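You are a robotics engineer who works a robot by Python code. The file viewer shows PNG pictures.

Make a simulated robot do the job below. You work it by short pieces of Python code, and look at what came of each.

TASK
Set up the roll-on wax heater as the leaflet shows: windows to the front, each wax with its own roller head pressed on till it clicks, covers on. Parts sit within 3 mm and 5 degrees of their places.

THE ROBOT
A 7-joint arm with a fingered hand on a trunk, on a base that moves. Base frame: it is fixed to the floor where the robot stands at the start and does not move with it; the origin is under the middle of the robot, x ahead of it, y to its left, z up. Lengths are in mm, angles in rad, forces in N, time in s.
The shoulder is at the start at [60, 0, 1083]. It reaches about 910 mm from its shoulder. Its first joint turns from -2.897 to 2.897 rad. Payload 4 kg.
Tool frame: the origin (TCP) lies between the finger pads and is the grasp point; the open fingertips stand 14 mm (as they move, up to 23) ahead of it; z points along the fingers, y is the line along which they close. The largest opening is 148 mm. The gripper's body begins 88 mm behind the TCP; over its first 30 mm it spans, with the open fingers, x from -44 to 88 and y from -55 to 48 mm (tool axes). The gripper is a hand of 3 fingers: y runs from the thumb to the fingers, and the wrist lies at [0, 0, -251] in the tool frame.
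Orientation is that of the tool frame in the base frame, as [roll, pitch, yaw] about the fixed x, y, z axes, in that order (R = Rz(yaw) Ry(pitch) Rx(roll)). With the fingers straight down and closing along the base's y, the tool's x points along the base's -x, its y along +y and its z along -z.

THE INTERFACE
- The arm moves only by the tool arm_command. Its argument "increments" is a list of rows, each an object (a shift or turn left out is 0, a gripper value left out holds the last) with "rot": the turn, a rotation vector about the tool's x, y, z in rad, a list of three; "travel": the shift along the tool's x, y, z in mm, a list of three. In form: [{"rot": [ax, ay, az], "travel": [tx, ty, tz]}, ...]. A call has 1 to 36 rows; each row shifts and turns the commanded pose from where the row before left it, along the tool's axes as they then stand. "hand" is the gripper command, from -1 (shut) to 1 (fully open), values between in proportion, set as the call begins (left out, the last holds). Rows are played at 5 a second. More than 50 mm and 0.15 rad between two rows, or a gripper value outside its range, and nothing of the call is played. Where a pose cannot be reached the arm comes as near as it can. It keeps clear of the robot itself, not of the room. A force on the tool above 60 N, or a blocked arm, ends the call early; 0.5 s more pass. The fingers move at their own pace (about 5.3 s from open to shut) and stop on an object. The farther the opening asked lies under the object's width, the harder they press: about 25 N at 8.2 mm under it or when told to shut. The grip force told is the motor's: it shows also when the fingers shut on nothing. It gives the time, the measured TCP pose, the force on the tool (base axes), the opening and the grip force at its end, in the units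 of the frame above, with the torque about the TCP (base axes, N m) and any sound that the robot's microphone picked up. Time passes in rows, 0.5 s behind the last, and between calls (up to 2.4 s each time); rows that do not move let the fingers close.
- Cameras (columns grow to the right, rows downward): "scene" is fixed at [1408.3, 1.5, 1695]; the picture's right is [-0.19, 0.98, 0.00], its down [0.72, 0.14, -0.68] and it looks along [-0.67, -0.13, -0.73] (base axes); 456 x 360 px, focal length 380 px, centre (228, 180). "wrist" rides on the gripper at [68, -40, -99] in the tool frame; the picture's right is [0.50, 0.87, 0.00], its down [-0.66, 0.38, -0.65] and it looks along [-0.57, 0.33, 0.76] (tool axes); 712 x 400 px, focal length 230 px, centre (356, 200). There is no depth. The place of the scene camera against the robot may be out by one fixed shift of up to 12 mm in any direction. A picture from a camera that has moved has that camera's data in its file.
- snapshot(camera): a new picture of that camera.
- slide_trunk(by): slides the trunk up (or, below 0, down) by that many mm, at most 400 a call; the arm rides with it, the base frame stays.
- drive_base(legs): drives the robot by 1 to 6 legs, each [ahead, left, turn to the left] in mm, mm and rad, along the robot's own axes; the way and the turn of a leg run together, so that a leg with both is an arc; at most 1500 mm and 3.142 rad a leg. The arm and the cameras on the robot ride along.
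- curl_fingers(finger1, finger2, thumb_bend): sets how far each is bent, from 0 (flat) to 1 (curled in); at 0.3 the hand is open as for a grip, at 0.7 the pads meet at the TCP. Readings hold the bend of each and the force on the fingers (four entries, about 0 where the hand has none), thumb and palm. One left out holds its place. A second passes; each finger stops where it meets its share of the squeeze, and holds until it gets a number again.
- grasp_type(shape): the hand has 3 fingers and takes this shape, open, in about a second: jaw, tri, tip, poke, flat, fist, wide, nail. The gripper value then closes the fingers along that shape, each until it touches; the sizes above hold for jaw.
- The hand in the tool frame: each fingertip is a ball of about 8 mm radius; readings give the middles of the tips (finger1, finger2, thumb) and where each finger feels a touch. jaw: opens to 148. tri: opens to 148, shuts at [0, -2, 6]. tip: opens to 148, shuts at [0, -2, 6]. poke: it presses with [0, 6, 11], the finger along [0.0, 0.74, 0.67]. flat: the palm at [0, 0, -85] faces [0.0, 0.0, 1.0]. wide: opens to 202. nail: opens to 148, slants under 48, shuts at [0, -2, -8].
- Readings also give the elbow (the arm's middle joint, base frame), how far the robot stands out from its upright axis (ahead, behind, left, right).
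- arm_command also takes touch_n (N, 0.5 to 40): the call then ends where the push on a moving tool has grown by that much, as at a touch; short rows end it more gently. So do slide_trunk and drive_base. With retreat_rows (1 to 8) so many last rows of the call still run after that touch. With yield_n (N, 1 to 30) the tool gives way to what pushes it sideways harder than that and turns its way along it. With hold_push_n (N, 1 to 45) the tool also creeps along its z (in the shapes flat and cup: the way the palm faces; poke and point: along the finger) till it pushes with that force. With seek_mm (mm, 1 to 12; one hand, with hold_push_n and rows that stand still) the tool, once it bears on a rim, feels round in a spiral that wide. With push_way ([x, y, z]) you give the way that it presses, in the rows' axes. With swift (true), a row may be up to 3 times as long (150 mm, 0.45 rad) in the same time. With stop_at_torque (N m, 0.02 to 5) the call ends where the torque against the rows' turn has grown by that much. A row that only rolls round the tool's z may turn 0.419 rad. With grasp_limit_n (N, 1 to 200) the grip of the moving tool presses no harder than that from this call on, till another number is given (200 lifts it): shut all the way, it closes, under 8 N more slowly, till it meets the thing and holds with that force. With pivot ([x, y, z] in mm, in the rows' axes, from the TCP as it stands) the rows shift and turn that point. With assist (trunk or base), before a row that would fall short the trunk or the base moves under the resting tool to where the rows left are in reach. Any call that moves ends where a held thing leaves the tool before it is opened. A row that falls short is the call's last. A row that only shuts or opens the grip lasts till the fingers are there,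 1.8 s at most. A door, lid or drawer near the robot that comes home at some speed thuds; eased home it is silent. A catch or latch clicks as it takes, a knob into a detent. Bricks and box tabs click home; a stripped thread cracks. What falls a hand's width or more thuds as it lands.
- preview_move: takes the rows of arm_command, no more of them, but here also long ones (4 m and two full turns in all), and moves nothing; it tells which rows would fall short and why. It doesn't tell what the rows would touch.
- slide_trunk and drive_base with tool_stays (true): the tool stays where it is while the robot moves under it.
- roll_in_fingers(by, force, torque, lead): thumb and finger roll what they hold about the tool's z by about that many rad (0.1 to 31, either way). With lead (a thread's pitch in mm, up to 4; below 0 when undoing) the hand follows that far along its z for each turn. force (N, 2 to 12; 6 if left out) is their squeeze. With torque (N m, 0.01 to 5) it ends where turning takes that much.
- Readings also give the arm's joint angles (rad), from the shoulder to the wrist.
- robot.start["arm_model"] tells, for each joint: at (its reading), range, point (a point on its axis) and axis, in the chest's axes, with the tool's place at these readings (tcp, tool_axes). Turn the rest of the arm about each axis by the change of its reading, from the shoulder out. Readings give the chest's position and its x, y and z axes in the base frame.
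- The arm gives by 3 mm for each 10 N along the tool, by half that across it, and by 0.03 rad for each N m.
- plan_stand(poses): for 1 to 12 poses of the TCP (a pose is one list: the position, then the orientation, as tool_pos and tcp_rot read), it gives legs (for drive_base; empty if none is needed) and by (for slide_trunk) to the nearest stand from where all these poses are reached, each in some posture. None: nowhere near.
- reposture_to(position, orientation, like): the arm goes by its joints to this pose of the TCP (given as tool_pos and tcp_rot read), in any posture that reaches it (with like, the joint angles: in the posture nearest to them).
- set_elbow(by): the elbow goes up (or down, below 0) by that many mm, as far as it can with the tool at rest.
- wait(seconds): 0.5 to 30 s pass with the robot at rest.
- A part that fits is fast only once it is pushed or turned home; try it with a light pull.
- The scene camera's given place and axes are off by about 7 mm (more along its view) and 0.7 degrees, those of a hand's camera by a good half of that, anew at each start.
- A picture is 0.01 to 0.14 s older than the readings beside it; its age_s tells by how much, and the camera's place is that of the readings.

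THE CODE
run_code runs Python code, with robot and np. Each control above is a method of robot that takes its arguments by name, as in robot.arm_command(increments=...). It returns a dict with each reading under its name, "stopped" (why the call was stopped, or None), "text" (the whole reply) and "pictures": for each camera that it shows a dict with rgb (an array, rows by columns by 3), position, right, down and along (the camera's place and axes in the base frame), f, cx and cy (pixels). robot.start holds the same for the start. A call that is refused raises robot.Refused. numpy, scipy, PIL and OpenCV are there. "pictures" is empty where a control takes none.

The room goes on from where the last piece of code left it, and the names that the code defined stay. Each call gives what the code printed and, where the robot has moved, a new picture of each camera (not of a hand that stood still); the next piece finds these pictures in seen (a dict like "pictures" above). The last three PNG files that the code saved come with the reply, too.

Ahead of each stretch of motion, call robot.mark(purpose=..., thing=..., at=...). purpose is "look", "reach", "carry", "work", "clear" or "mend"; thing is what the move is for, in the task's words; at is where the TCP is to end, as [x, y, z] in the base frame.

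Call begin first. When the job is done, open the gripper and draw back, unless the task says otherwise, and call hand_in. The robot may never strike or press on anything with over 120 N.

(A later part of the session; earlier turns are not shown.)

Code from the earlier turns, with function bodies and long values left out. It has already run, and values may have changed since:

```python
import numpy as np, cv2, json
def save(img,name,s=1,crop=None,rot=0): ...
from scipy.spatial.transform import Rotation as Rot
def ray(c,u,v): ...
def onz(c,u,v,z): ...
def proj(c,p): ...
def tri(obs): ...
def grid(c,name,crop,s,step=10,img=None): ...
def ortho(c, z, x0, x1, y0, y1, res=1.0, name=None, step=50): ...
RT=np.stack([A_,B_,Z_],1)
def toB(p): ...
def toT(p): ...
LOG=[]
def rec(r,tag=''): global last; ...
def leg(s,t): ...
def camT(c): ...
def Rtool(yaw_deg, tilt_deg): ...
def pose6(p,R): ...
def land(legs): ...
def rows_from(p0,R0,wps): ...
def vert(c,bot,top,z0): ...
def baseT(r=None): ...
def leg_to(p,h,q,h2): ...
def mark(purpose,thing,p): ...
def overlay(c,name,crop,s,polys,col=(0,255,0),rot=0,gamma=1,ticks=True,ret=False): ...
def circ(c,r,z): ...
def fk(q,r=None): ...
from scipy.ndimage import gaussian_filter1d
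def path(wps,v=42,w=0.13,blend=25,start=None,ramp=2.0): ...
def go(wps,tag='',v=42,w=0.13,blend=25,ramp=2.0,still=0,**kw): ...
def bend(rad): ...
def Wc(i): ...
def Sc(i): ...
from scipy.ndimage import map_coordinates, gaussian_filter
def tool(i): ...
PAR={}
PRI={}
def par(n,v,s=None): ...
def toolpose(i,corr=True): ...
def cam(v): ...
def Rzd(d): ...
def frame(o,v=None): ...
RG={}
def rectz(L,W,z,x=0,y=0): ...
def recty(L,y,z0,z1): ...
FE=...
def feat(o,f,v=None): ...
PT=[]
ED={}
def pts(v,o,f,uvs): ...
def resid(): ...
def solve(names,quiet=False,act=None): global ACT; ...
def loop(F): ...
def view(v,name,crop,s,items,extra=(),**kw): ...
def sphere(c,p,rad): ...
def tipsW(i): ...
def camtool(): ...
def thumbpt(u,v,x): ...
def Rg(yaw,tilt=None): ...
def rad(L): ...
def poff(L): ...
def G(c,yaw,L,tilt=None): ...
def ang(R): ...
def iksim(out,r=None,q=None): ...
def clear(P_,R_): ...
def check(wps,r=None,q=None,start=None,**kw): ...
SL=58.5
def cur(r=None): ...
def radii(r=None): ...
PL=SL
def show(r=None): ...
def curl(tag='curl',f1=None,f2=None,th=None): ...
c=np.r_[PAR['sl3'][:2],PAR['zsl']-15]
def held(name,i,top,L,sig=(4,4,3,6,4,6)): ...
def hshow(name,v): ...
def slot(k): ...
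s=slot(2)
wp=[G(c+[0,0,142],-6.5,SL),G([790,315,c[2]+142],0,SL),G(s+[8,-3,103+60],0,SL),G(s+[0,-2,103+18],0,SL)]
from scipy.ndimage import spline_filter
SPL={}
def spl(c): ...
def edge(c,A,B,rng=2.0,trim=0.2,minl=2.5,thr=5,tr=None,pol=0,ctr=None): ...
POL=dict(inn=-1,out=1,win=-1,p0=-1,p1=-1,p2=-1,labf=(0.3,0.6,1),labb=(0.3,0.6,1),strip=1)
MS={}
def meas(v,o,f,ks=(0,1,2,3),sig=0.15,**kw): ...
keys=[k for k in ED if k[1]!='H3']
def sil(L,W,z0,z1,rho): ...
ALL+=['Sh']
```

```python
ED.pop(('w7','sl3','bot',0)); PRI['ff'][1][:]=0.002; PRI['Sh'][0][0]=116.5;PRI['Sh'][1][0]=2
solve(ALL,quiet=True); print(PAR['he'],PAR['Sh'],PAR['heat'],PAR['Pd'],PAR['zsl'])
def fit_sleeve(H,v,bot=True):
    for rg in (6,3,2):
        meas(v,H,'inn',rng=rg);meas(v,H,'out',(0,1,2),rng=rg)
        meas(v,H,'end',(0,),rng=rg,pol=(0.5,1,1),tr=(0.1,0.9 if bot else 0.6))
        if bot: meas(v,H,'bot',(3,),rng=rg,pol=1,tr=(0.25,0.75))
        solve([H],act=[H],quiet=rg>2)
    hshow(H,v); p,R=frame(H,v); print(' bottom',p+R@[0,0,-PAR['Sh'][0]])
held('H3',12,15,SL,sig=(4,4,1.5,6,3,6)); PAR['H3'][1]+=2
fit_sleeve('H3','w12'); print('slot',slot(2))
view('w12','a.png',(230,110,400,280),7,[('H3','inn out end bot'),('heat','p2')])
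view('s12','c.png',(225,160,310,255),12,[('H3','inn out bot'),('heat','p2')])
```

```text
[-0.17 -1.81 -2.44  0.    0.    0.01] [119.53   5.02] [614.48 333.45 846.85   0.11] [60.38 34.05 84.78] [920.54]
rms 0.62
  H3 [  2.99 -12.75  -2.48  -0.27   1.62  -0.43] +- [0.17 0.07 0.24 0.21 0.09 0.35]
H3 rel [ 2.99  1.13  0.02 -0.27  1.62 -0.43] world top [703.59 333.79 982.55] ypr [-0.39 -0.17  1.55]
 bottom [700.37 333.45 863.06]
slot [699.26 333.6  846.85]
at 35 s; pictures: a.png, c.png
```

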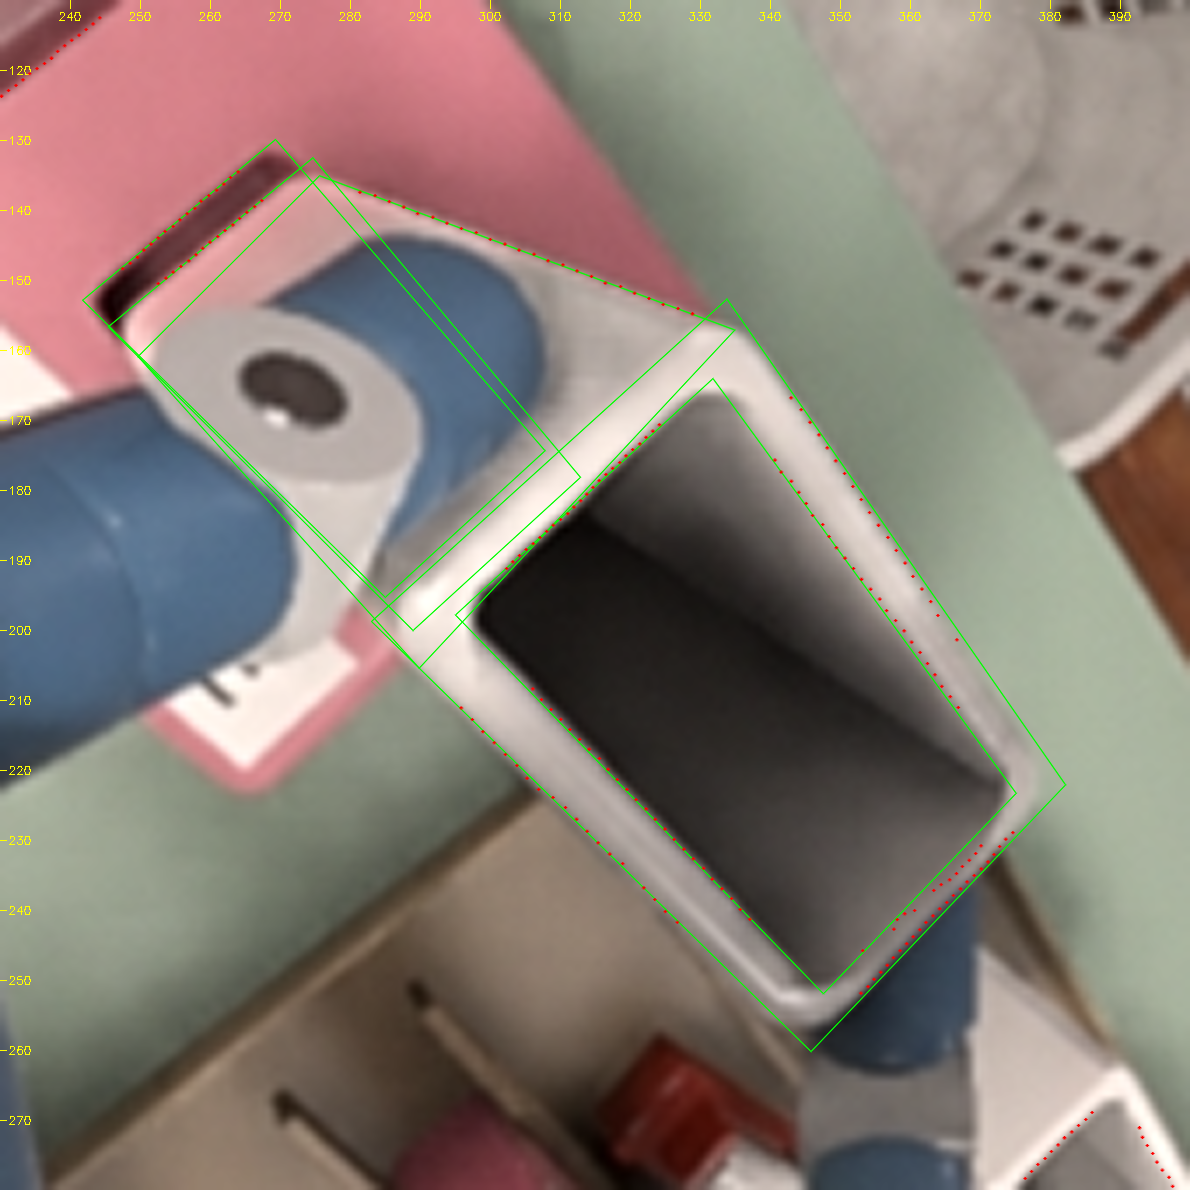

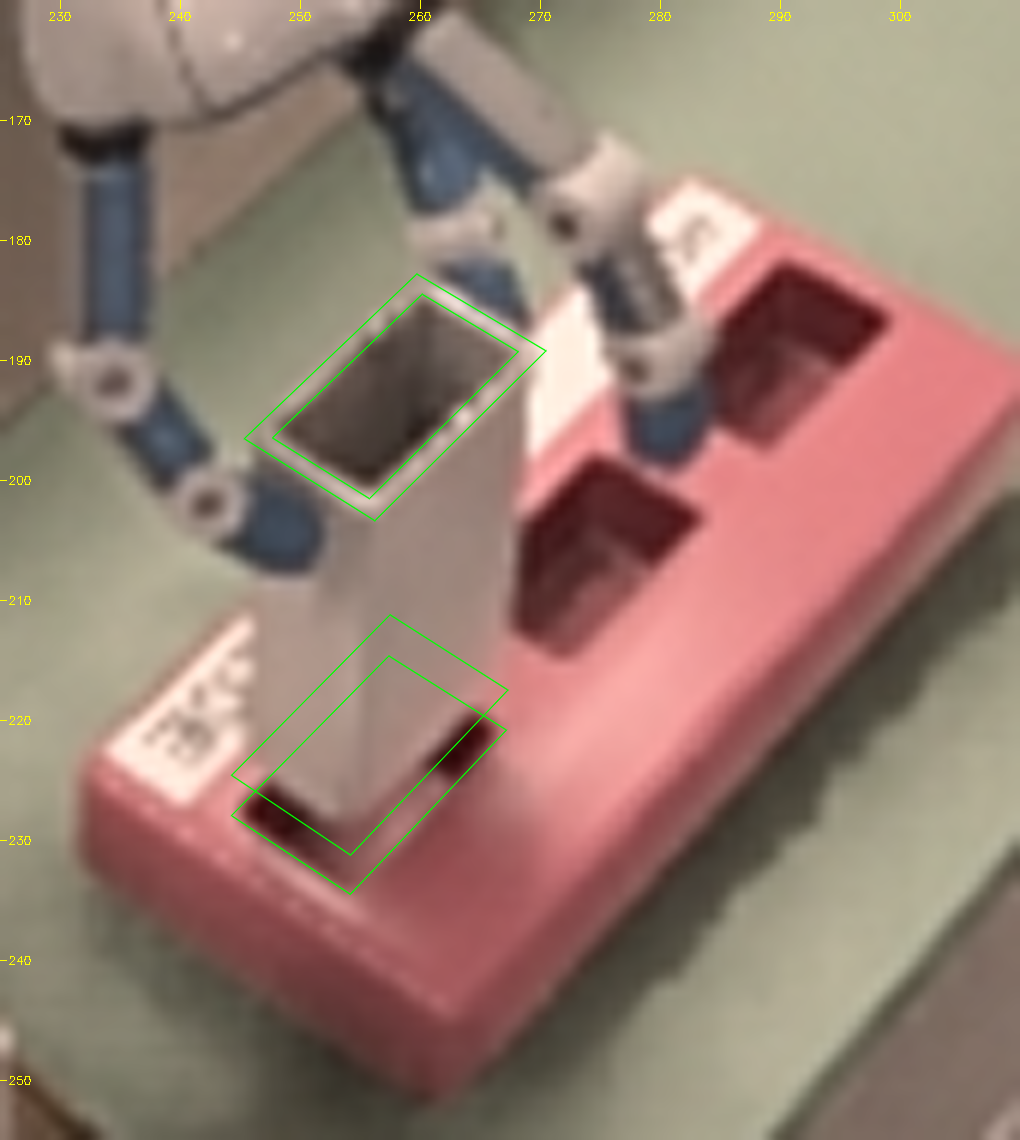

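```python
def cur(r=None):
    if r is None: return toolpose(len(LOG)-1)
    return toT(r['tool_pos']), RT.T@Rot.from_euler('xyz',r['tcp_rot']).as_matrix()
def put(H,top,yaw):
    q=PAR[H]; R=Rzd(yaw)@(RG[H]@cv2.Rodrigues(np.radians(q[3:]))[0]).T
    return np.array(top,float)-R@RG[H]@q[:3],R
s=slot(2)+[0.4,0,0]
wp=[put('H3',s+[0,0,117+9],0.1),put('H3',s+[0,0,117-45],0.1)]
res=check(wp)
r=go(wp,'insert',v=5,w=0.015,blend=2,touch_n=4)
```

```text
rows 4 clear blue/leaf [172.  30.] max reach 621 end elbow [ 658. -116. 1200.] q [-0.6   1.36 -1.02  0.94  1.24  0.66  0.71]
#13 stop: stopped in row 14: the force on the tool changed by as much as was asked; the commanded pose now lies on the row's line, as far along as the tool got pinch [697.34 332.32 916.36] ang [ 0.58 36.51 -1.56] F [ 1.17 -0.05  0.4 ] M [ 0.03 -0.04  0.  ] elbow [ 661. -118. 1210.] chest z 1149.5 clear [174.  41.]
   r,z [[56.1, 5.5], [42.9, 7.8], [37.1, 5.1]] ff [0.0, 13.2, 0.1, 0.1, 13.2, 0.1] grip 13.3 q [-0.602, 1.335, -1.011, 0.951, 1.21, 0.66, 0.717]
    {'touch': [None, [-34.2, 18.4, 6.4], [-3.1, -33.4, 5.3]], 'stopped in row 14': "the force on the tool changed by as much as was asked; the commanded pose now lies on the row's line, as far along as the tool got"}
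at 38 s; pictures: scene, wrist
```

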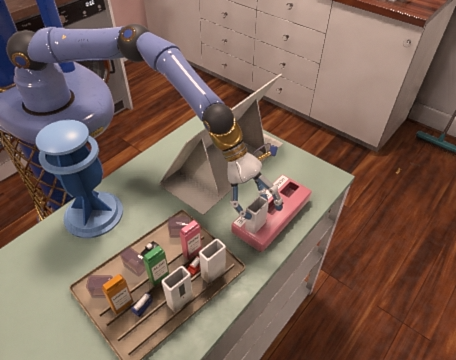

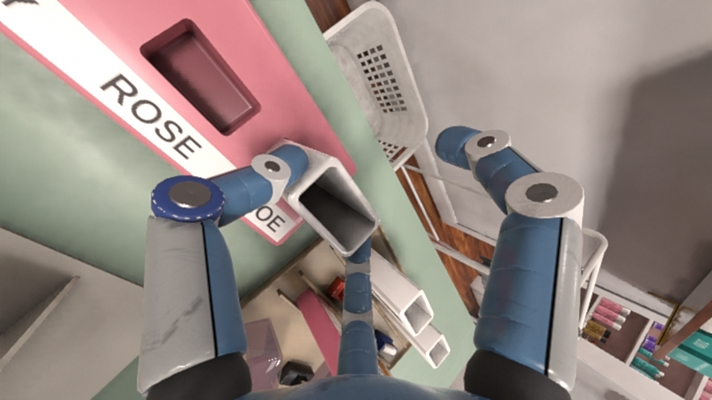

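```python
meas('w13','heat','p1',rng=3)
solve(['v13'],act=['heat'])
p,R=frame('heat')
for v,n in (('w12','a.png'),('w13','b.png')):
    view(v,n,(130,10,280,145),7,[('heat','p1')],extra=[(loop(rectz(60,34,-32)@R.T+p),(0,200,255))])
view('s4','c.png',(235,170,310,245),12,[('heat','p1 p2')],extra=[(loop(rectz(60,34,-32)@R.T+p),(0,200,255))])
```

```text
rms 0.38
  v13 [-0.51 -0.07 -0.9  -0.01 -0.1   0.01] +- [0.09 0.11 0.27 0.69 0.69 0.69]
at 38 s; pictures: a.png, b.png, c.png
```

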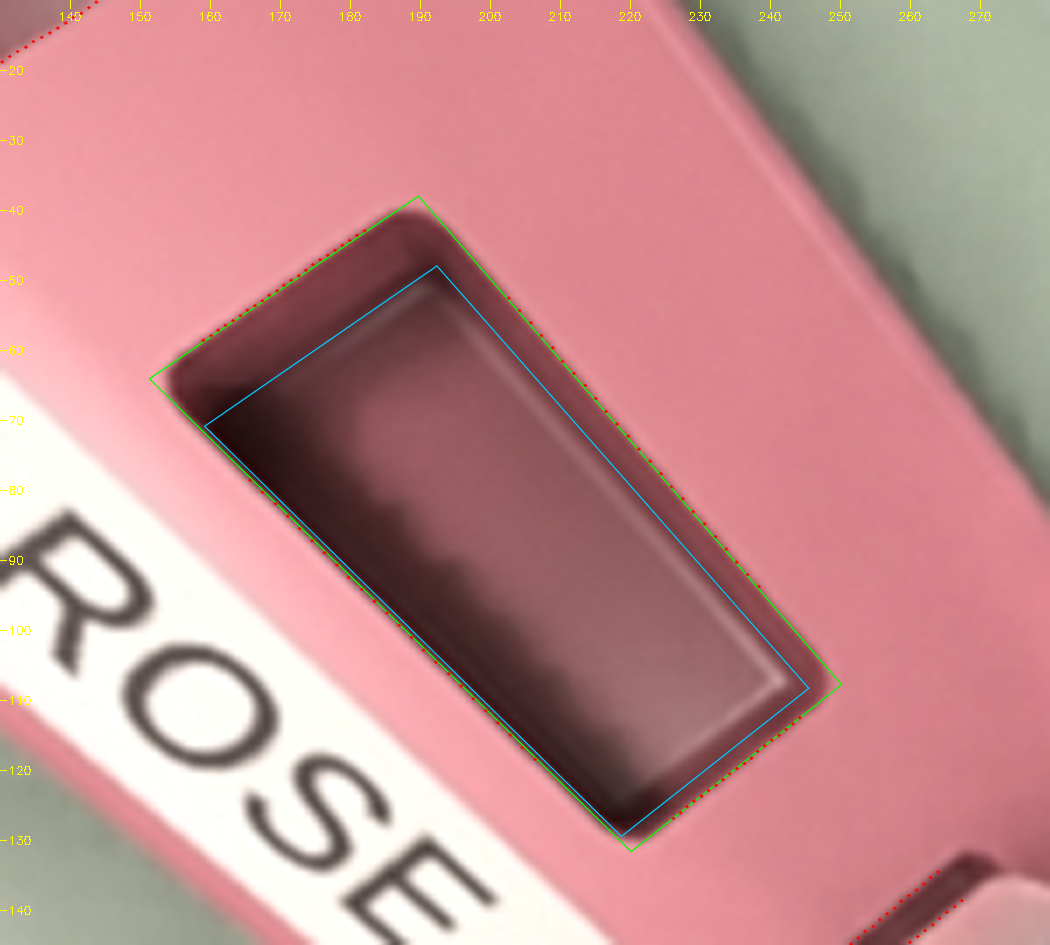

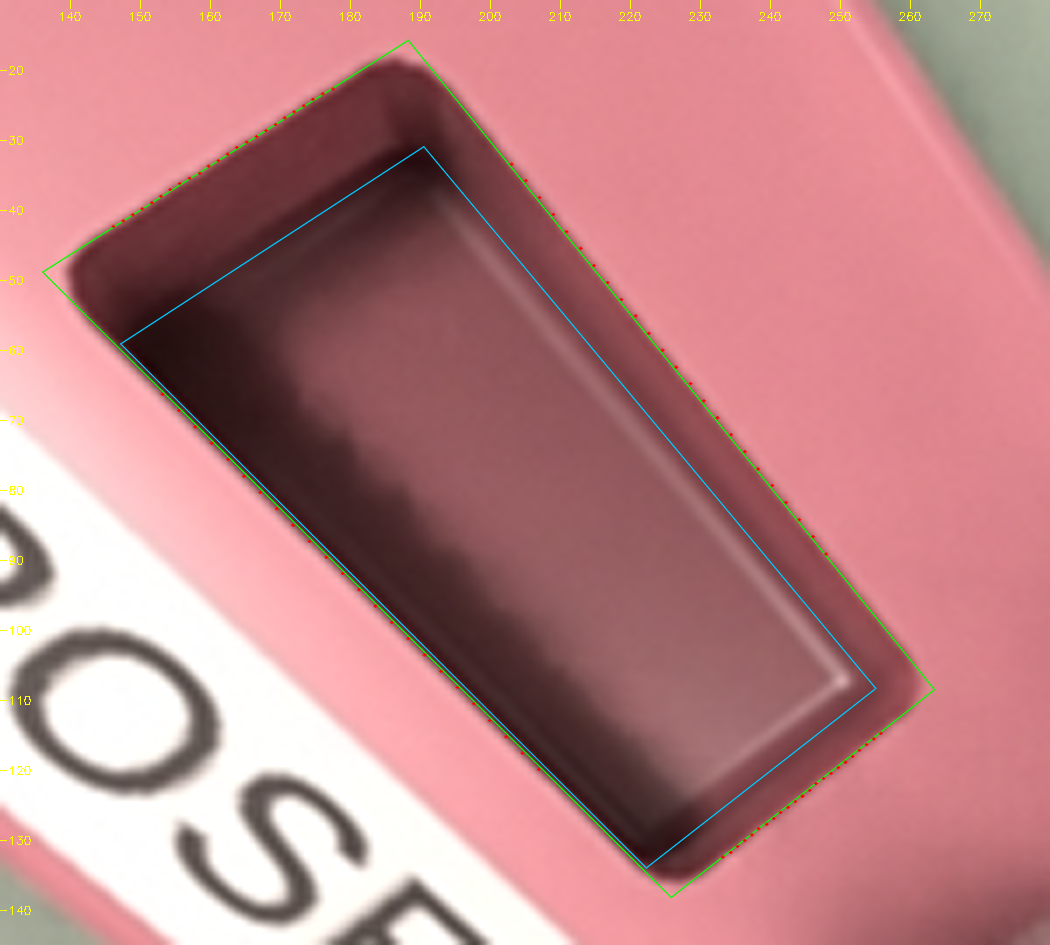

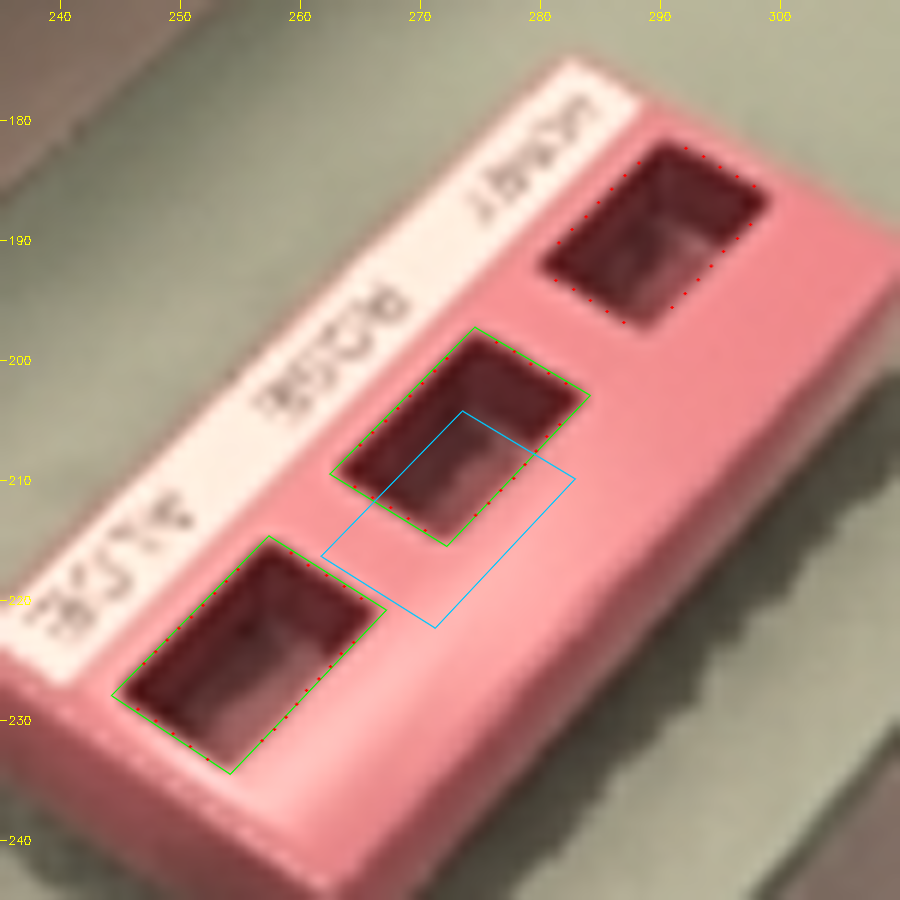

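```python
def pinch(): p,R=cur(); return p+R@poff(PL)
c0=pinch()
mark('clear','heater sleeve in the ALOE pocket',cur()[0]+[0,-8,50])
curl('open',f2=52,th=52)
c=np.r_[PAR['sl2'][:2],PAR['zsl']-15]
mark('reach','middle heater sleeve',G(c,-6.6,SL)[0])
wp=[G(c0+[0,-10,62],0,SL),G(c+[0,-10,70],-6.6,SL),G(c+[0,-2,20],-6.6,SL)]
res=check(wp,blend=15)
r=go(wp,'pre2',blend=15,v=38,ramp=3)
```

```text
#14 stop: None pinch [697.16 332.43 916.81] ang [ 0.55 36.56 -1.49] F [ 0.28 -0.3   0.1 ] M [ 0.02  0.01 -0.01] elbow [ 661. -118. 1210.] chest z 1149.5 clear [174.  42.]
   r,z [[56.1, 5.5], [53.2, 6.5], [52.7, 6.7]] ff [0.0, 0.1, 0.0, 0.1, 0.0, 0.1] grip 0.1 q [-0.602, 1.333, -1.009, 0.951, 1.21, 0.658, 0.716]
    {'mean force': [0.19, 0.18, 0.22]}
rows 12 clear blue/leaf [86. 52.] max reach 618 end elbow [ 800.  -84. 1238.] q [-0.15  1.24 -0.88  1.04  1.37  0.71  0.22]
#15 stop: None pinch [982.69 312.09 924.72] ang [-6.74 35.87 -0.01] F [ 0.02 -0.45 -0.3 ] M [0.01 0.02 0.  ] elbow [ 802.  -83. 1239.] chest z 1149.8 clear [ 86. 158.]
   r,z [[56.1, 5.5], [52.0, 5.5], [52.7, 6.7]] ff [0.1, 0.0, 0.1, 0.0, 0.0, 0.1] grip 0.0 q [-0.147, 1.237, -0.883, 1.04, 1.367, 0.71, 0.232]
at 43 s; pictures: scene, wrist
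```

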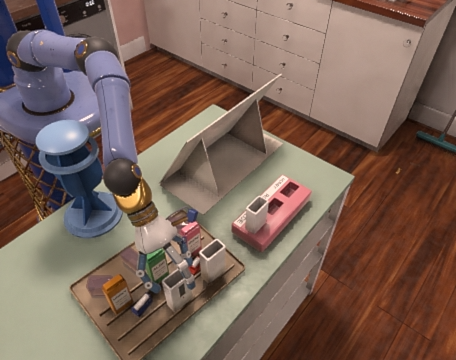

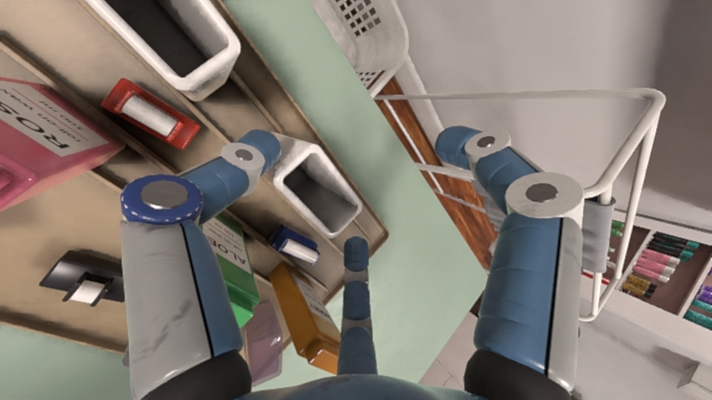

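```python
meas('w15','sl2','inn',rng=3);meas('w15','sl1','inn',(0,1,2),rng=3,tr=(0.2,0.8))
solve(['v15'],act=['sl1','sl2'])
spot=np.array([1165,-60,c[2]-3])
wpS=[G(c+[0,0,145],-6.6,SL),G([1100,150,c[2]+150],10,SL),G([1150,0,c[2]+130],55,SL),G(spot+[0,0,80],110,SL),G(spot+[0,0,25],165,SL),G(spot+[0,0,12],165,SL)]
res=check([G(c,-6.8,SL)]+wpS,blend=15,w=0.14)
for q,P_,R_ in res[::3]: print(q,P_[3].round(),np.round(clear(P_,R_)))
res2=check([G(spot+[0,0,50],165,SL),G(spot+[0,0,55],75,SL),G(spot+[0,0,50],-15,SL),G(spot,-15,SL)],q=res[-1][0],start=G(spot,165,SL),blend=10,w=0.14)
for q,P_,R_ in res2[::3]: print(q,P_[3].round(),np.round(clear(P_,R_)))
r=go([G(c,-6.8,SL)],'down',v=12)
curl('grip',f2=36,th=39.5)
```

```text
rms 0.56
  v15 [-0.04  0.59 -1.79  0.17  0.25  0.21] +- [0.06 0.07 0.17 0.7  0.7  0.6 ]
rows 31 clear blue/leaf [ 66. 154.] max reach 628 end elbow [ 958. -117. 1248.] q [ 0.37  1.19 -0.66  1.02  0.28  1.62 -2.74]
[-0.14  1.25 -0.87  1.04  1.38  0.7   0.22] [ 802.  -83. 1234.] [ 83. 154.]
[-0.16  1.14 -0.98  0.98  1.26  0.85  0.36] [ 801.  -95. 1273.] [116. 206.]
[-0.11  0.93 -0.93  1.26  1.3   0.92 -0.04] [ 819. -126. 1334.] [152. 229.]
[ 0.08  0.79 -0.88  1.46  1.32  1.08 -0.51] [ 868. -157. 1370.] [118. 287.]
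[ 0.3   0.8  -0.81  1.44  1.23  1.38 -0.96] [ 922. -171. 1366.] [ 80. 340.]
[ 0.48  0.88 -0.77  1.31  1.06  1.64 -1.33] [ 970. -178. 1345.] [ 90. 358.]
[ 0.56  1.   -0.72  1.11  0.91  1.8  -1.63] [ 999. -172. 1309.] [ 81. 367.]
[ 0.58  1.09 -0.69  0.98  0.72  1.88 -1.95] [1010. -163. 1281.] [ 78. 384.]
[ 0.53  1.16 -0.67  0.89  0.54  1.88 -2.26] [1003. -147. 1257.] [ 81. 371.]
[ 0.44  1.19 -0.67  0.93  0.37  1.76 -2.57] [ 978. -129. 1250.] [ 69. 341.]
[ 0.37  1.19 -0.66  1.02  0.28  1.62 -2.74] [ 958. -117. 1248.] [ 66. 320.]
rows 27 clear blue/leaf [ 54. 321.] max reach 630 end elbow [ 917. -170. 1367.] q [ 0.28  0.8  -0.8   2.13  1.89  0.86 -1.16]
[ 0.37  1.19 -0.66  1.02  0.28  1.62 -2.74] [ 958. -117. 1248.] [ 66. 321.]
[ 0.45  1.17 -0.68  0.91  0.38  1.8  -2.56] [ 980. -131. 1254.] [ 73. 345.]
[ 0.55  1.19 -0.67  0.88  0.57  1.87 -2.24] [1007. -147. 1250.] [ 75. 370.]
[ 0.59  1.13 -0.68  1.01  0.75  1.82 -1.96] [1015. -161. 1268.] [ 82. 383.]
[ 0.58  1.03 -0.71  1.25  0.92  1.69 -1.73] [1007. -171. 1299.] [ 81. 373.]
[ 0.55  0.93 -0.76  1.5   1.09  1.52 -1.55] [ 992. -180. 1329.] [ 95. 378.]
[ 0.48  0.84 -0.8   1.75  1.28  1.32 -1.37] [ 967. -187. 1357.] [ 78. 391.]
[ 0.37  0.74 -0.85  1.97  1.49  1.09 -1.2 ] [ 934. -192. 1382.] [ 59. 381.]
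[ 0.23  0.68 -0.87  2.13  1.74  0.83 -1.04] [ 901. -192. 1396.] [ 55. 364.]
#16 stop: None pinch [980.18 315.74 907.98] ang [-6.68 35.8  -0.04] F [-0.14  0.04 -1.  ] M [ 0.03 -0.01  0.02] elbow [ 800.  -82. 1225.] chest z 1149.8 clear [ 79. 148.]
   r,z [[56.1, 5.5], [52.0, 5.5], [52.7, 6.7]] ff [0.0, 0.0, 0.1, 0.0, 0.0, 0.0] grip 0.0 q [-0.14, 1.267, -0.864, 1.019, 1.375, 0.688, 0.23]
#17 stop: None pinch [980.31 315.7  907.41] ang [-6.71 35.87  0.03] F [-0.68  0.2   0.2 ] M [ 0.01 -0.02 -0.02] elbow [ 800.  -82. 1225.] chest z 1149.8 clear [ 79. 148.]
   r,z [[56.1, 5.5], [39.5, 6.5], [39.7, 6.5]] ff [0.0, 10.8, 0.0, 0.1, 10.8, 0.1] grip 10.9 q [-0.14, 1.267, -0.864, 1.021, 1.375, 0.688, 0.23]
    {'mean force': [0.0, -0.16, -0.04], 'touch': [None, [-30.8, 16.9, 6.3], [-2.4, -35.8, 5.7]]}
at 45 s; pictures: scene, wrist
```

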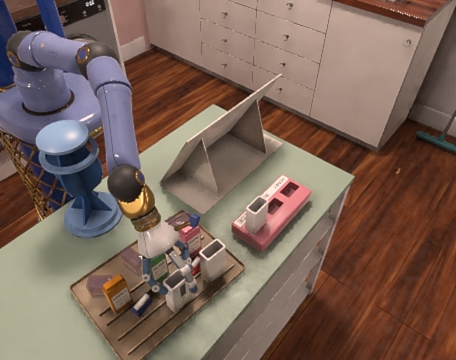

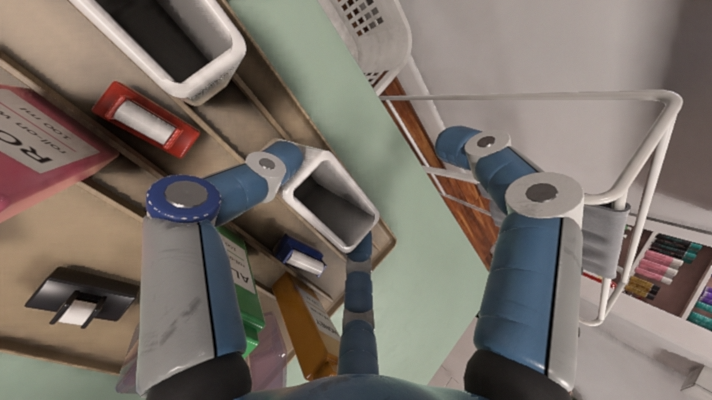

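```python
mark('carry','middle heater sleeve, turned window to the front and set down for a new grip',G(spot,165,SL)[0])
r=go(wpS,'spot',blend=15,w=0.14,v=40,ramp=2.5)
i=len(LOG)-1
held('H2',i,14,SL,sig=(4,4,1.5,6,3,6)); PAR['H2'][1]+=2
fit_sleeve('H2','w%d'%i)
view('w%d'%i,'a.png',(230,110,400,280),6,[('H2','inn out end bot')])
```

```text
#18 stop: None pinch [1165.84  -61.8   915.1 ] ang [164.66  35.91  -0.03] F [ 0.91  0.84 -1.2 ] M [-0.01  0.03  0.02] elbow [ 958. -116. 1249.] chest z 1149.4 clear [ 68. 323.]
   r,z [[56.1, 5.5], [39.9, 7.8], [39.7, 6.5]] ff [0.0, 11.5, 0.0, 0.1, 11.6, 0.0] grip 11.1 q [0.374, 1.18, -0.646, 1.028, 0.267, 1.616, -2.731]
    {'touch': [None, [-32.8, 17.2, 6.6], [-1.6, -35.4, 5.9]]}
rms 0.42
  H2 [  0.81 -11.81  -4.08   0.03  -0.71   1.64] +- [0.16 0.07 0.23 0.21 0.09 0.32]
H2 rel [ 0.81  2.06 -0.58  0.03 -0.71  1.64] world top [1164.51  -63.6   928.52] ypr [166.3   -0.07  -0.74]
 bottom [1163.05  -63.08  808.99]
at 52 s; pictures: scene, wrist, a.png
```

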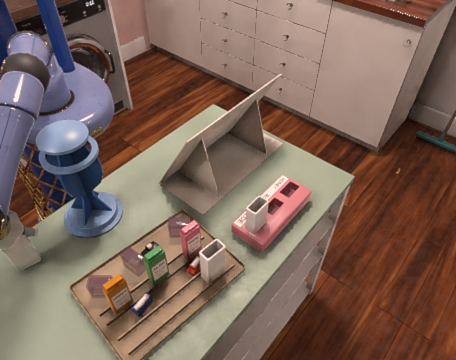

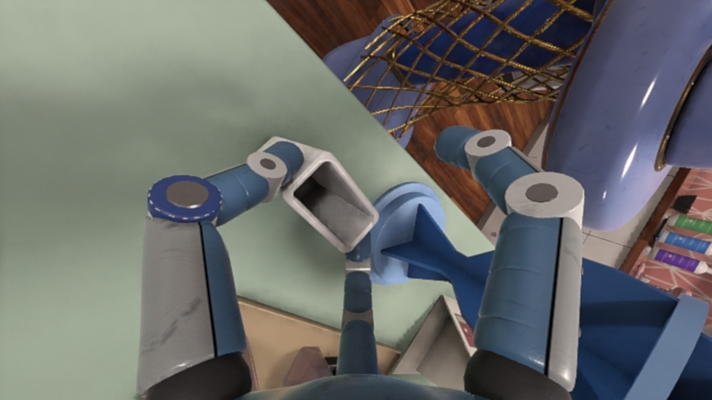

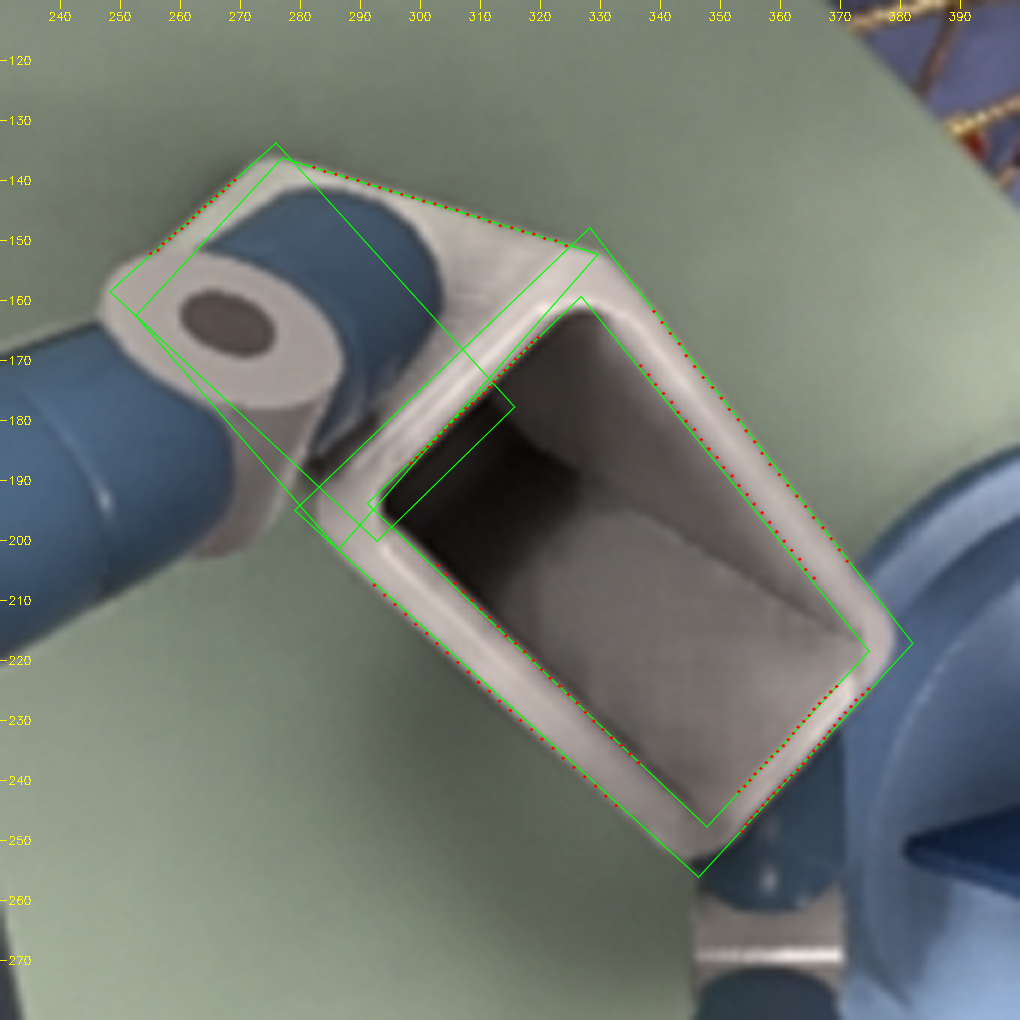

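```python
p,R=cur()
r=go([(p+[0,0,-22],R)],'setdown',v=3,touch_n=3)
if r['stopped']:
    mark('clear','middle heater sleeve on the table',cur()[0])
    curl('open',f2=53,th=53)
```

```text
#19 stop: stopped in row 8: the force on the tool changed by as much as was asked; the commanded pose now lies on the row's line, as far along as the tool got pinch [1166.16  -61.2   902.34] ang [164.68  35.83   0.19] F [-0.06  0.53  0.7 ] M [-0.02 -0.02  0.01] elbow [ 960. -114. 1245.] chest z 1149.4 clear [ 63. 321.]
   r,z [[56.1, 5.5], [40.4, 5.6], [42.6, 5.3]] ff [0.1, 5.4, 0.0, 0.1, 5.2, 0.0] grip 5.3 q [0.379, 1.199, -0.634, 1.023, 0.269, 1.597, -2.723]
    {'touch': [None, [-32.0, 15.2, 6.6], [-2.9, -37.2, 5.7]], 'stopped in row 8': "the force on the tool changed by as much as was asked; the commanded pose now lies on the row's line, as far along as the tool got"}
#20 stop: None pinch [1165.3   -61.    901.59] ang [164.75  35.76   0.08] F [ 0.45 -0.21 -0.8 ] M [0.02 0.01 0.01] elbow [ 960. -114. 1245.] chest z 1149.4 clear [ 63. 320.]
   r,z [[56.1, 5.5], [53.8, 6.4], [54.7, 5.5]] ff [0.0, 0.1, 0.0, 0.0, 0.0, 0.0] grip 0.1 q [0.377, 1.199, -0.634, 1.026, 0.271, 1.593, -2.723]
    {'mean force': [0.0, -0.02, 0.16]}
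at 55 s; pictures: scene, wrist
```

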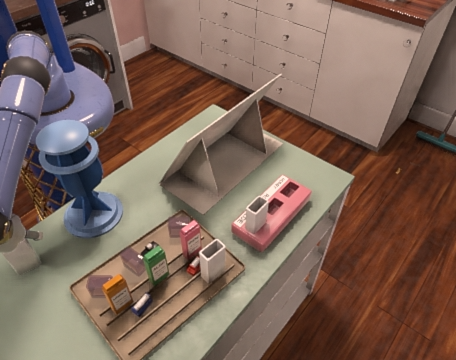

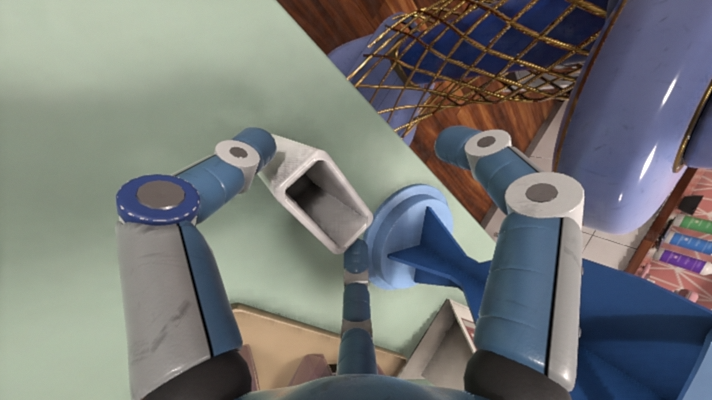

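```python
par('st2',[1164.3,-62,916,166])
for rg in (5,2):
    meas('w20','st2','inn',rng=rg);meas('w20','st2','out',(0,1,2),rng=rg);solve(['st2'],act=['st2'],quiet=rg>2)
spot=np.r_[PAR['st2'][:2],901.5]; yw=PAR['st2'][3]-180
c0=pinch()
wp=[G(c0+[0,0,42],165,SL),G(spot+[0,0,50],75,SL),G(spot+[0,0,42],yw,SL),G(spot+[0,0,20],yw,SL)]
res=check(wp,blend=10,w=0.14)
mark('reach','middle heater sleeve, new grip',G(spot,yw,SL)[0])
r=go(wp,'regrip',blend=10,w=0.14,v=25)
i=len(LOG)-1
FE['innr']=lambda:FE['inn']()*[-1,-1,1];FE['outr']=lambda:FE['out']()*[-1,-1,1];POL.update(innr=-1,outr=1)
meas('w%d'%i,'st2','innr',rng=4);meas('w%d'%i,'st2','outr',(0,1,2),rng=4)
ALL+=['st2']
STAT=['sl1','sl2','sl3','heat','caH','caA','caR','st2']
solve(ALL,act=STAT)
view('w%d'%i,'a.png',(230,110,400,280),6,[('st2','inn out')])
```

```text
rms 0.55
  st2 [1168.26  -60.91  915.63  164.33] +- [0.4  0.09 0.44 0.35]
rows 27 clear blue/leaf [ 58. 323.] max reach 630 end elbow [ 915. -185. 1384.] q [ 0.29  0.73 -0.8   2.13  1.82  0.82 -1.11]
#21 stop: None pinch [1168.    -60.16  922.31] ang [-15.66  35.84   0.14] F [ 0.89  0.25 -0.1 ] M [-0.01 -0.   -0.04] elbow [ 912. -187. 1385.] chest z 1149.9 clear [ 58. 362.]
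   r,z [[56.1, 5.5], [53.8, 6.4], [54.7, 5.5]] ff [0.1, 0.0, 0.1, 0.0, 0.0, 0.0] grip 0.2 q [0.281, 0.728, -0.803, 2.131, 1.812, 0.817, -1.1]
rms 0.51
  he [-0.29 -2.27 -0.96  2.26  2.63  5.74] +- [0.42 0.4  0.8  0.78 0.68 0.72]
  sc [ 3.31  1.99  1.04  7.08  3.83 -4.04] +- [1.57 2.27 2.   1.84 1.9  1.6 ]
  ff [ 0.58 -5.92] +- [1.85 1.08]
  Sd [59.03 33.76 51.74 25.05] +- [0.14 0.09 0.1  0.07]
  Sw [ 14.8  -58.72 -10.3 ] +- [0.18 0.29 0.2 ]
  zsl [920.17] +- [0.9]
  zca [930.22] +- [10.41]
  Pd [60.31 34.19 84.62] +- [0.12 0.11 0.13]
  Cd [50.   24.03] +- [3.   0.49]
  Cl [ 40.7  -97.6  -36.03] +- [ 0.16 10.38 10.38]
  sl1 [872.62 328.46  -6.92] +- [0.31 0.31 0.33]
  sl2 [981.72 315.45 172.98] +- [0.28 0.3  0.28]
  sl3 [1091.06  302.37   -6.51] +- [0.29 0.3  0.2 ]
  heat [615.18 333.82 846.6    0.07] +- [0.4  0.39 0.93 0.11]
  caH [1081.27  218.24   -6.4 ] +- [0.3  0.33 0.25]
  caA [972.03 231.15  -6.58] +- [0.32 0.33 0.48]
  caR [862.87 244.08  -6.85] +- [0.37 0.33 0.37]
  leaf [ 535.48  135.16 1067.16   -0.23] +- [0.64 1.   1.02 0.16]
  Ld [ 418.43 -151.14 -259.75] +- [1.03 1.26 1.28]
  tab [959.23 138.05 799.7   -0.03] +- [6.5  1.23 1.45 0.11]
  Td [1310.05  617.9 ] +- [13.01  1.39]
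  Sh [120.22   4.79] +- [1.83 0.4 ]
  st2 [1168.43  -61.5   915.1   164.28] +- [0.33 0.29 0.94 0.25]
  v0 [-0.15 -0.02  0.11  0.12 -0.3   0.11] +- [0.38 0.38 0.37 0.67 0.67 0.67]
  v1 [-0.   -0.06 -0.01 -0.06 -0.01 -0.06] +- [0.39 0.39 0.4  0.7  0.69 0.69]
  v10 [ 0.14 -0.04  0.24  0.01  0.01 -0.07] +- [0.25 0.21 0.26 0.69 0.69 0.7 ]
  v12 [ 0.66 -0.    0.7  -0.06 -0.63  0.2 ] +- [0.27 0.25 0.25 0.68 0.62 0.56]
  v13 [-0.24 -0.13 -0.39 -0.03 -0.04  0.04] +- [0.27 0.26 0.33 0.7  0.69 0.69]
  v15 [-0.03  0.42 -1.15  0.12  0.22 -0.  ] +- [0.21 0.19 0.28 0.7  0.7  0.65]
  v20 [ 0.03 -0.17 -0.02 -0.04 -0.01 -0.01] +- [0.37 0.38 0.35 0.7  0.7  0.7 ]
  v21 [-0.03  0.17  0.02  0.05  0.07  0.  ] +- [0.37 0.38 0.35 0.7  0.7  0.7 ]
  v3 [-0.03  0.11 -0.13 -0.11  0.02 -0.11] +- [0.36 0.38 0.36 0.59 0.65 0.61]
  v4 [-0.22  0.09  0.11  0.22  0.06  0.38] +- [0.34 0.37 0.35 0.6  0.65 0.6 ]
  v5 [ 0.3   0.22  0.62  0.67  0.82 -0.54] +- [0.28 0.31 0.3  0.64 0.6  0.54]
  v7 [-0.35 -0.67 -0.49 -0.33 -0.12  0.13] +- [0.3  0.26 0.27 0.66 0.68 0.68]
  v9 [-0.09  0.07  0.38  0.07  0.87  0.28] +- [0.24 0.2  0.27 0.7  0.65 0.66]
at 61 s; pictures: scene, wrist, a.png
```

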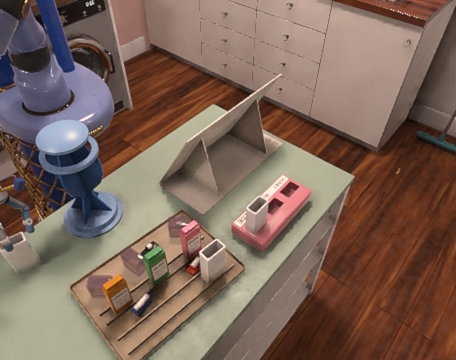

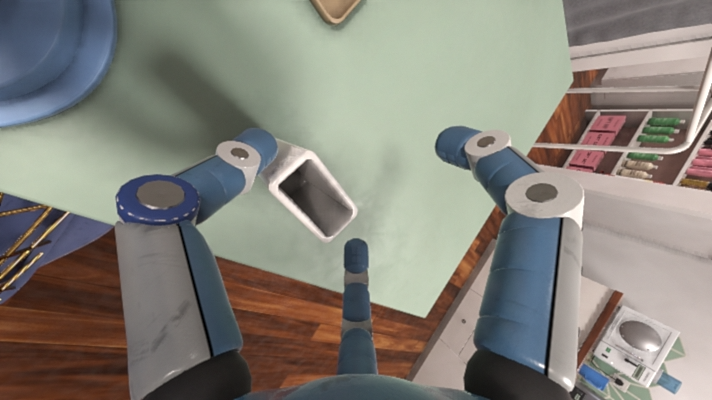

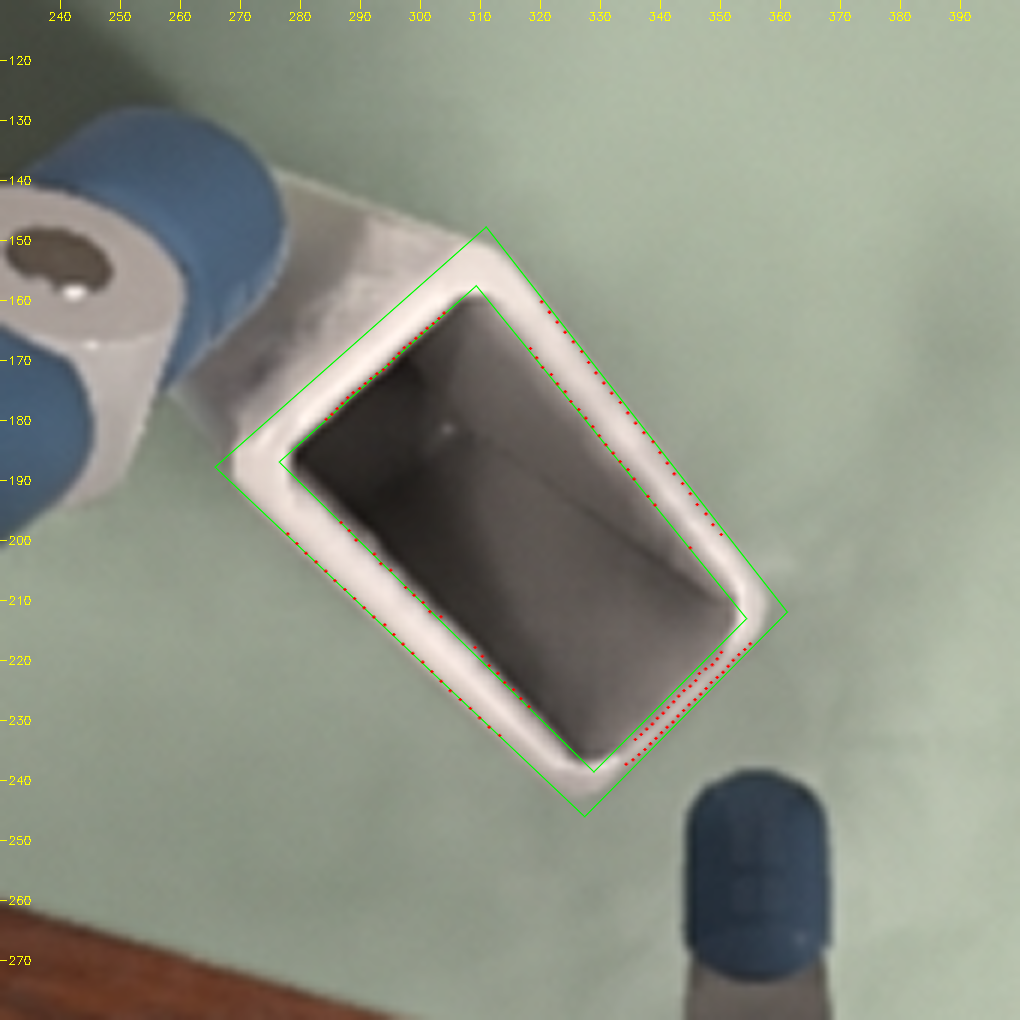

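```python
FE['botr']=lambda:FE['bot']()*[-1,-1,1]
ED.pop(('w9','sl2','bot',3),None); PRI['Sh'][1][0]=20
for v,o,f in [('w11','sl3','bot'),('w17','sl2','botr'),('w19','st2','bot')]:
    PAR['Sh'][0]=115; meas(v,o,f,(3,),rng=5,pol=1,tr=(0.2,0.6),thr=2)
    if (v,o,f,3) in ED: solve(['Sh'],act=[o],quiet=True); print(v,PAR['Sh']); ED.pop((v,o,f,3))
PAR['Sh'][0]=114
view('w19','a.png',(230,110,400,280),5,[('st2','inn bot')],gamma=0.8)
view('w17','b.png',(230,110,400,280),5,[('sl2','inn bot')],gamma=0.8)
spot=np.r_[PAR['st2'][:2],PAR['st2'][2]-15]; yw=PAR['st2'][3]-180
r=go([G(spot,yw,SL)],'down',v=12)
curl('grip',f2=34,th=38.5)
s=slot(1)
wp=[G(spot+[0,10,100],yw,SL),G([1150,110,1055],-8,SL),G([1030,260,1060],-3,SL),G([800,315,1058],0,SL),G([625,320,1054],0,SL),G(s+[0,-6,103+70],0,SL),G(s+[0,-2,103+14],0,SL)]
res=check(wp,blend=16)
for q,P_,R_ in res[::2]: print((P_[7]+R_@poff(SL)).round(),P_[3].round(),np.round(clear(P_,R_)),round(np.linalg.norm(P_[5]-P_[1])))
```

```text
w11 [105.28   4.79]
w17 [108.24   5.  ]
w19 [98.84  5.  ]
#22 stop: None pinch [1168.75  -61.73  900.01] ang [-15.71  36.22  -0.15] F [-0.41  0.34 -0.4 ] M [ 0.01 -0.02 -0.02] elbow [ 923. -175. 1370.] chest z 1149.9 clear [ 57. 357.]
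   r,z [[56.1, 5.5], [53.8, 6.4], [54.7, 5.5]] ff [0.0, 0.0, 0.1, 0.0, 0.0, 0.1] grip 0.1 q [0.305, 0.787, -0.771, 2.135, 1.904, 0.84, -1.182]
#23 stop: None pinch [1168.76  -61.5   899.75] ang [-15.71  36.23  -0.13] F [-0.17  0.93 -0.3 ] M [ 0.01 -0.    0.02] elbow [ 925. -175. 1367.] chest z 1149.8 clear [ 57. 357.]
   r,z [[56.1, 5.5], [39.6, 6.9], [39.1, 5.8]] ff [0.0, 8.0, 0.0, 0.1, 8.0, 0.0] grip 7.9 q [0.305, 0.787, -0.771, 2.135, 1.904, 0.841, -1.182]
    {'mean force': [-0.02, -0.03, -0.12], 'touch': [None, [-29.7, 19.3, 6.5], [-1.6, -33.5, 6.2]]}
rows 26 clear blue/leaf [58. 71.] max reach 643 end elbow [ 650. -124. 1214.] q [-0.64  1.33 -1.03  0.73  0.99  0.79  1.06]
[1169.  -61.  912.] [ 918. -179. 1377.] [ 58. 360.] 383
[1168.  -52.  983.] [ 891. -217. 1419.] [ 60. 372.] 392
[1162.    8. 1020.] [ 875. -212. 1419.] [ 76. 353.] 435
[1153.   83. 1046.] [ 869. -187. 1399.] [107. 333.] 492
[1118.  150. 1056.] [ 854. -165. 1381.] [122. 299.] 528
[1068.  213. 1058.] [ 834. -144. 1358.] [141. 255.] 560
[1011.  264. 1060.] [ 814. -127. 1336.] [156. 215.] 586
[ 933.  283. 1059.] [ 772. -130. 1334.] [169. 159.] 585
[ 855.  302. 1058.] [ 735. -132. 1323.] [178. 127.] 593
[ 777.  316. 1057.] [ 702. -133. 1306.] [185. 115.] 607
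[ 697.  318. 1056.] [ 670. -140. 1288.] [194. 113.] 620
[ 625.  322. 1043.] [ 653. -135. 1257.] [192. 109.] 640
[615. 331. 976.] [ 650. -125. 1220.] [183.  76.] 642
at 63 s; pictures: scene, wrist, a.png, b.png
```

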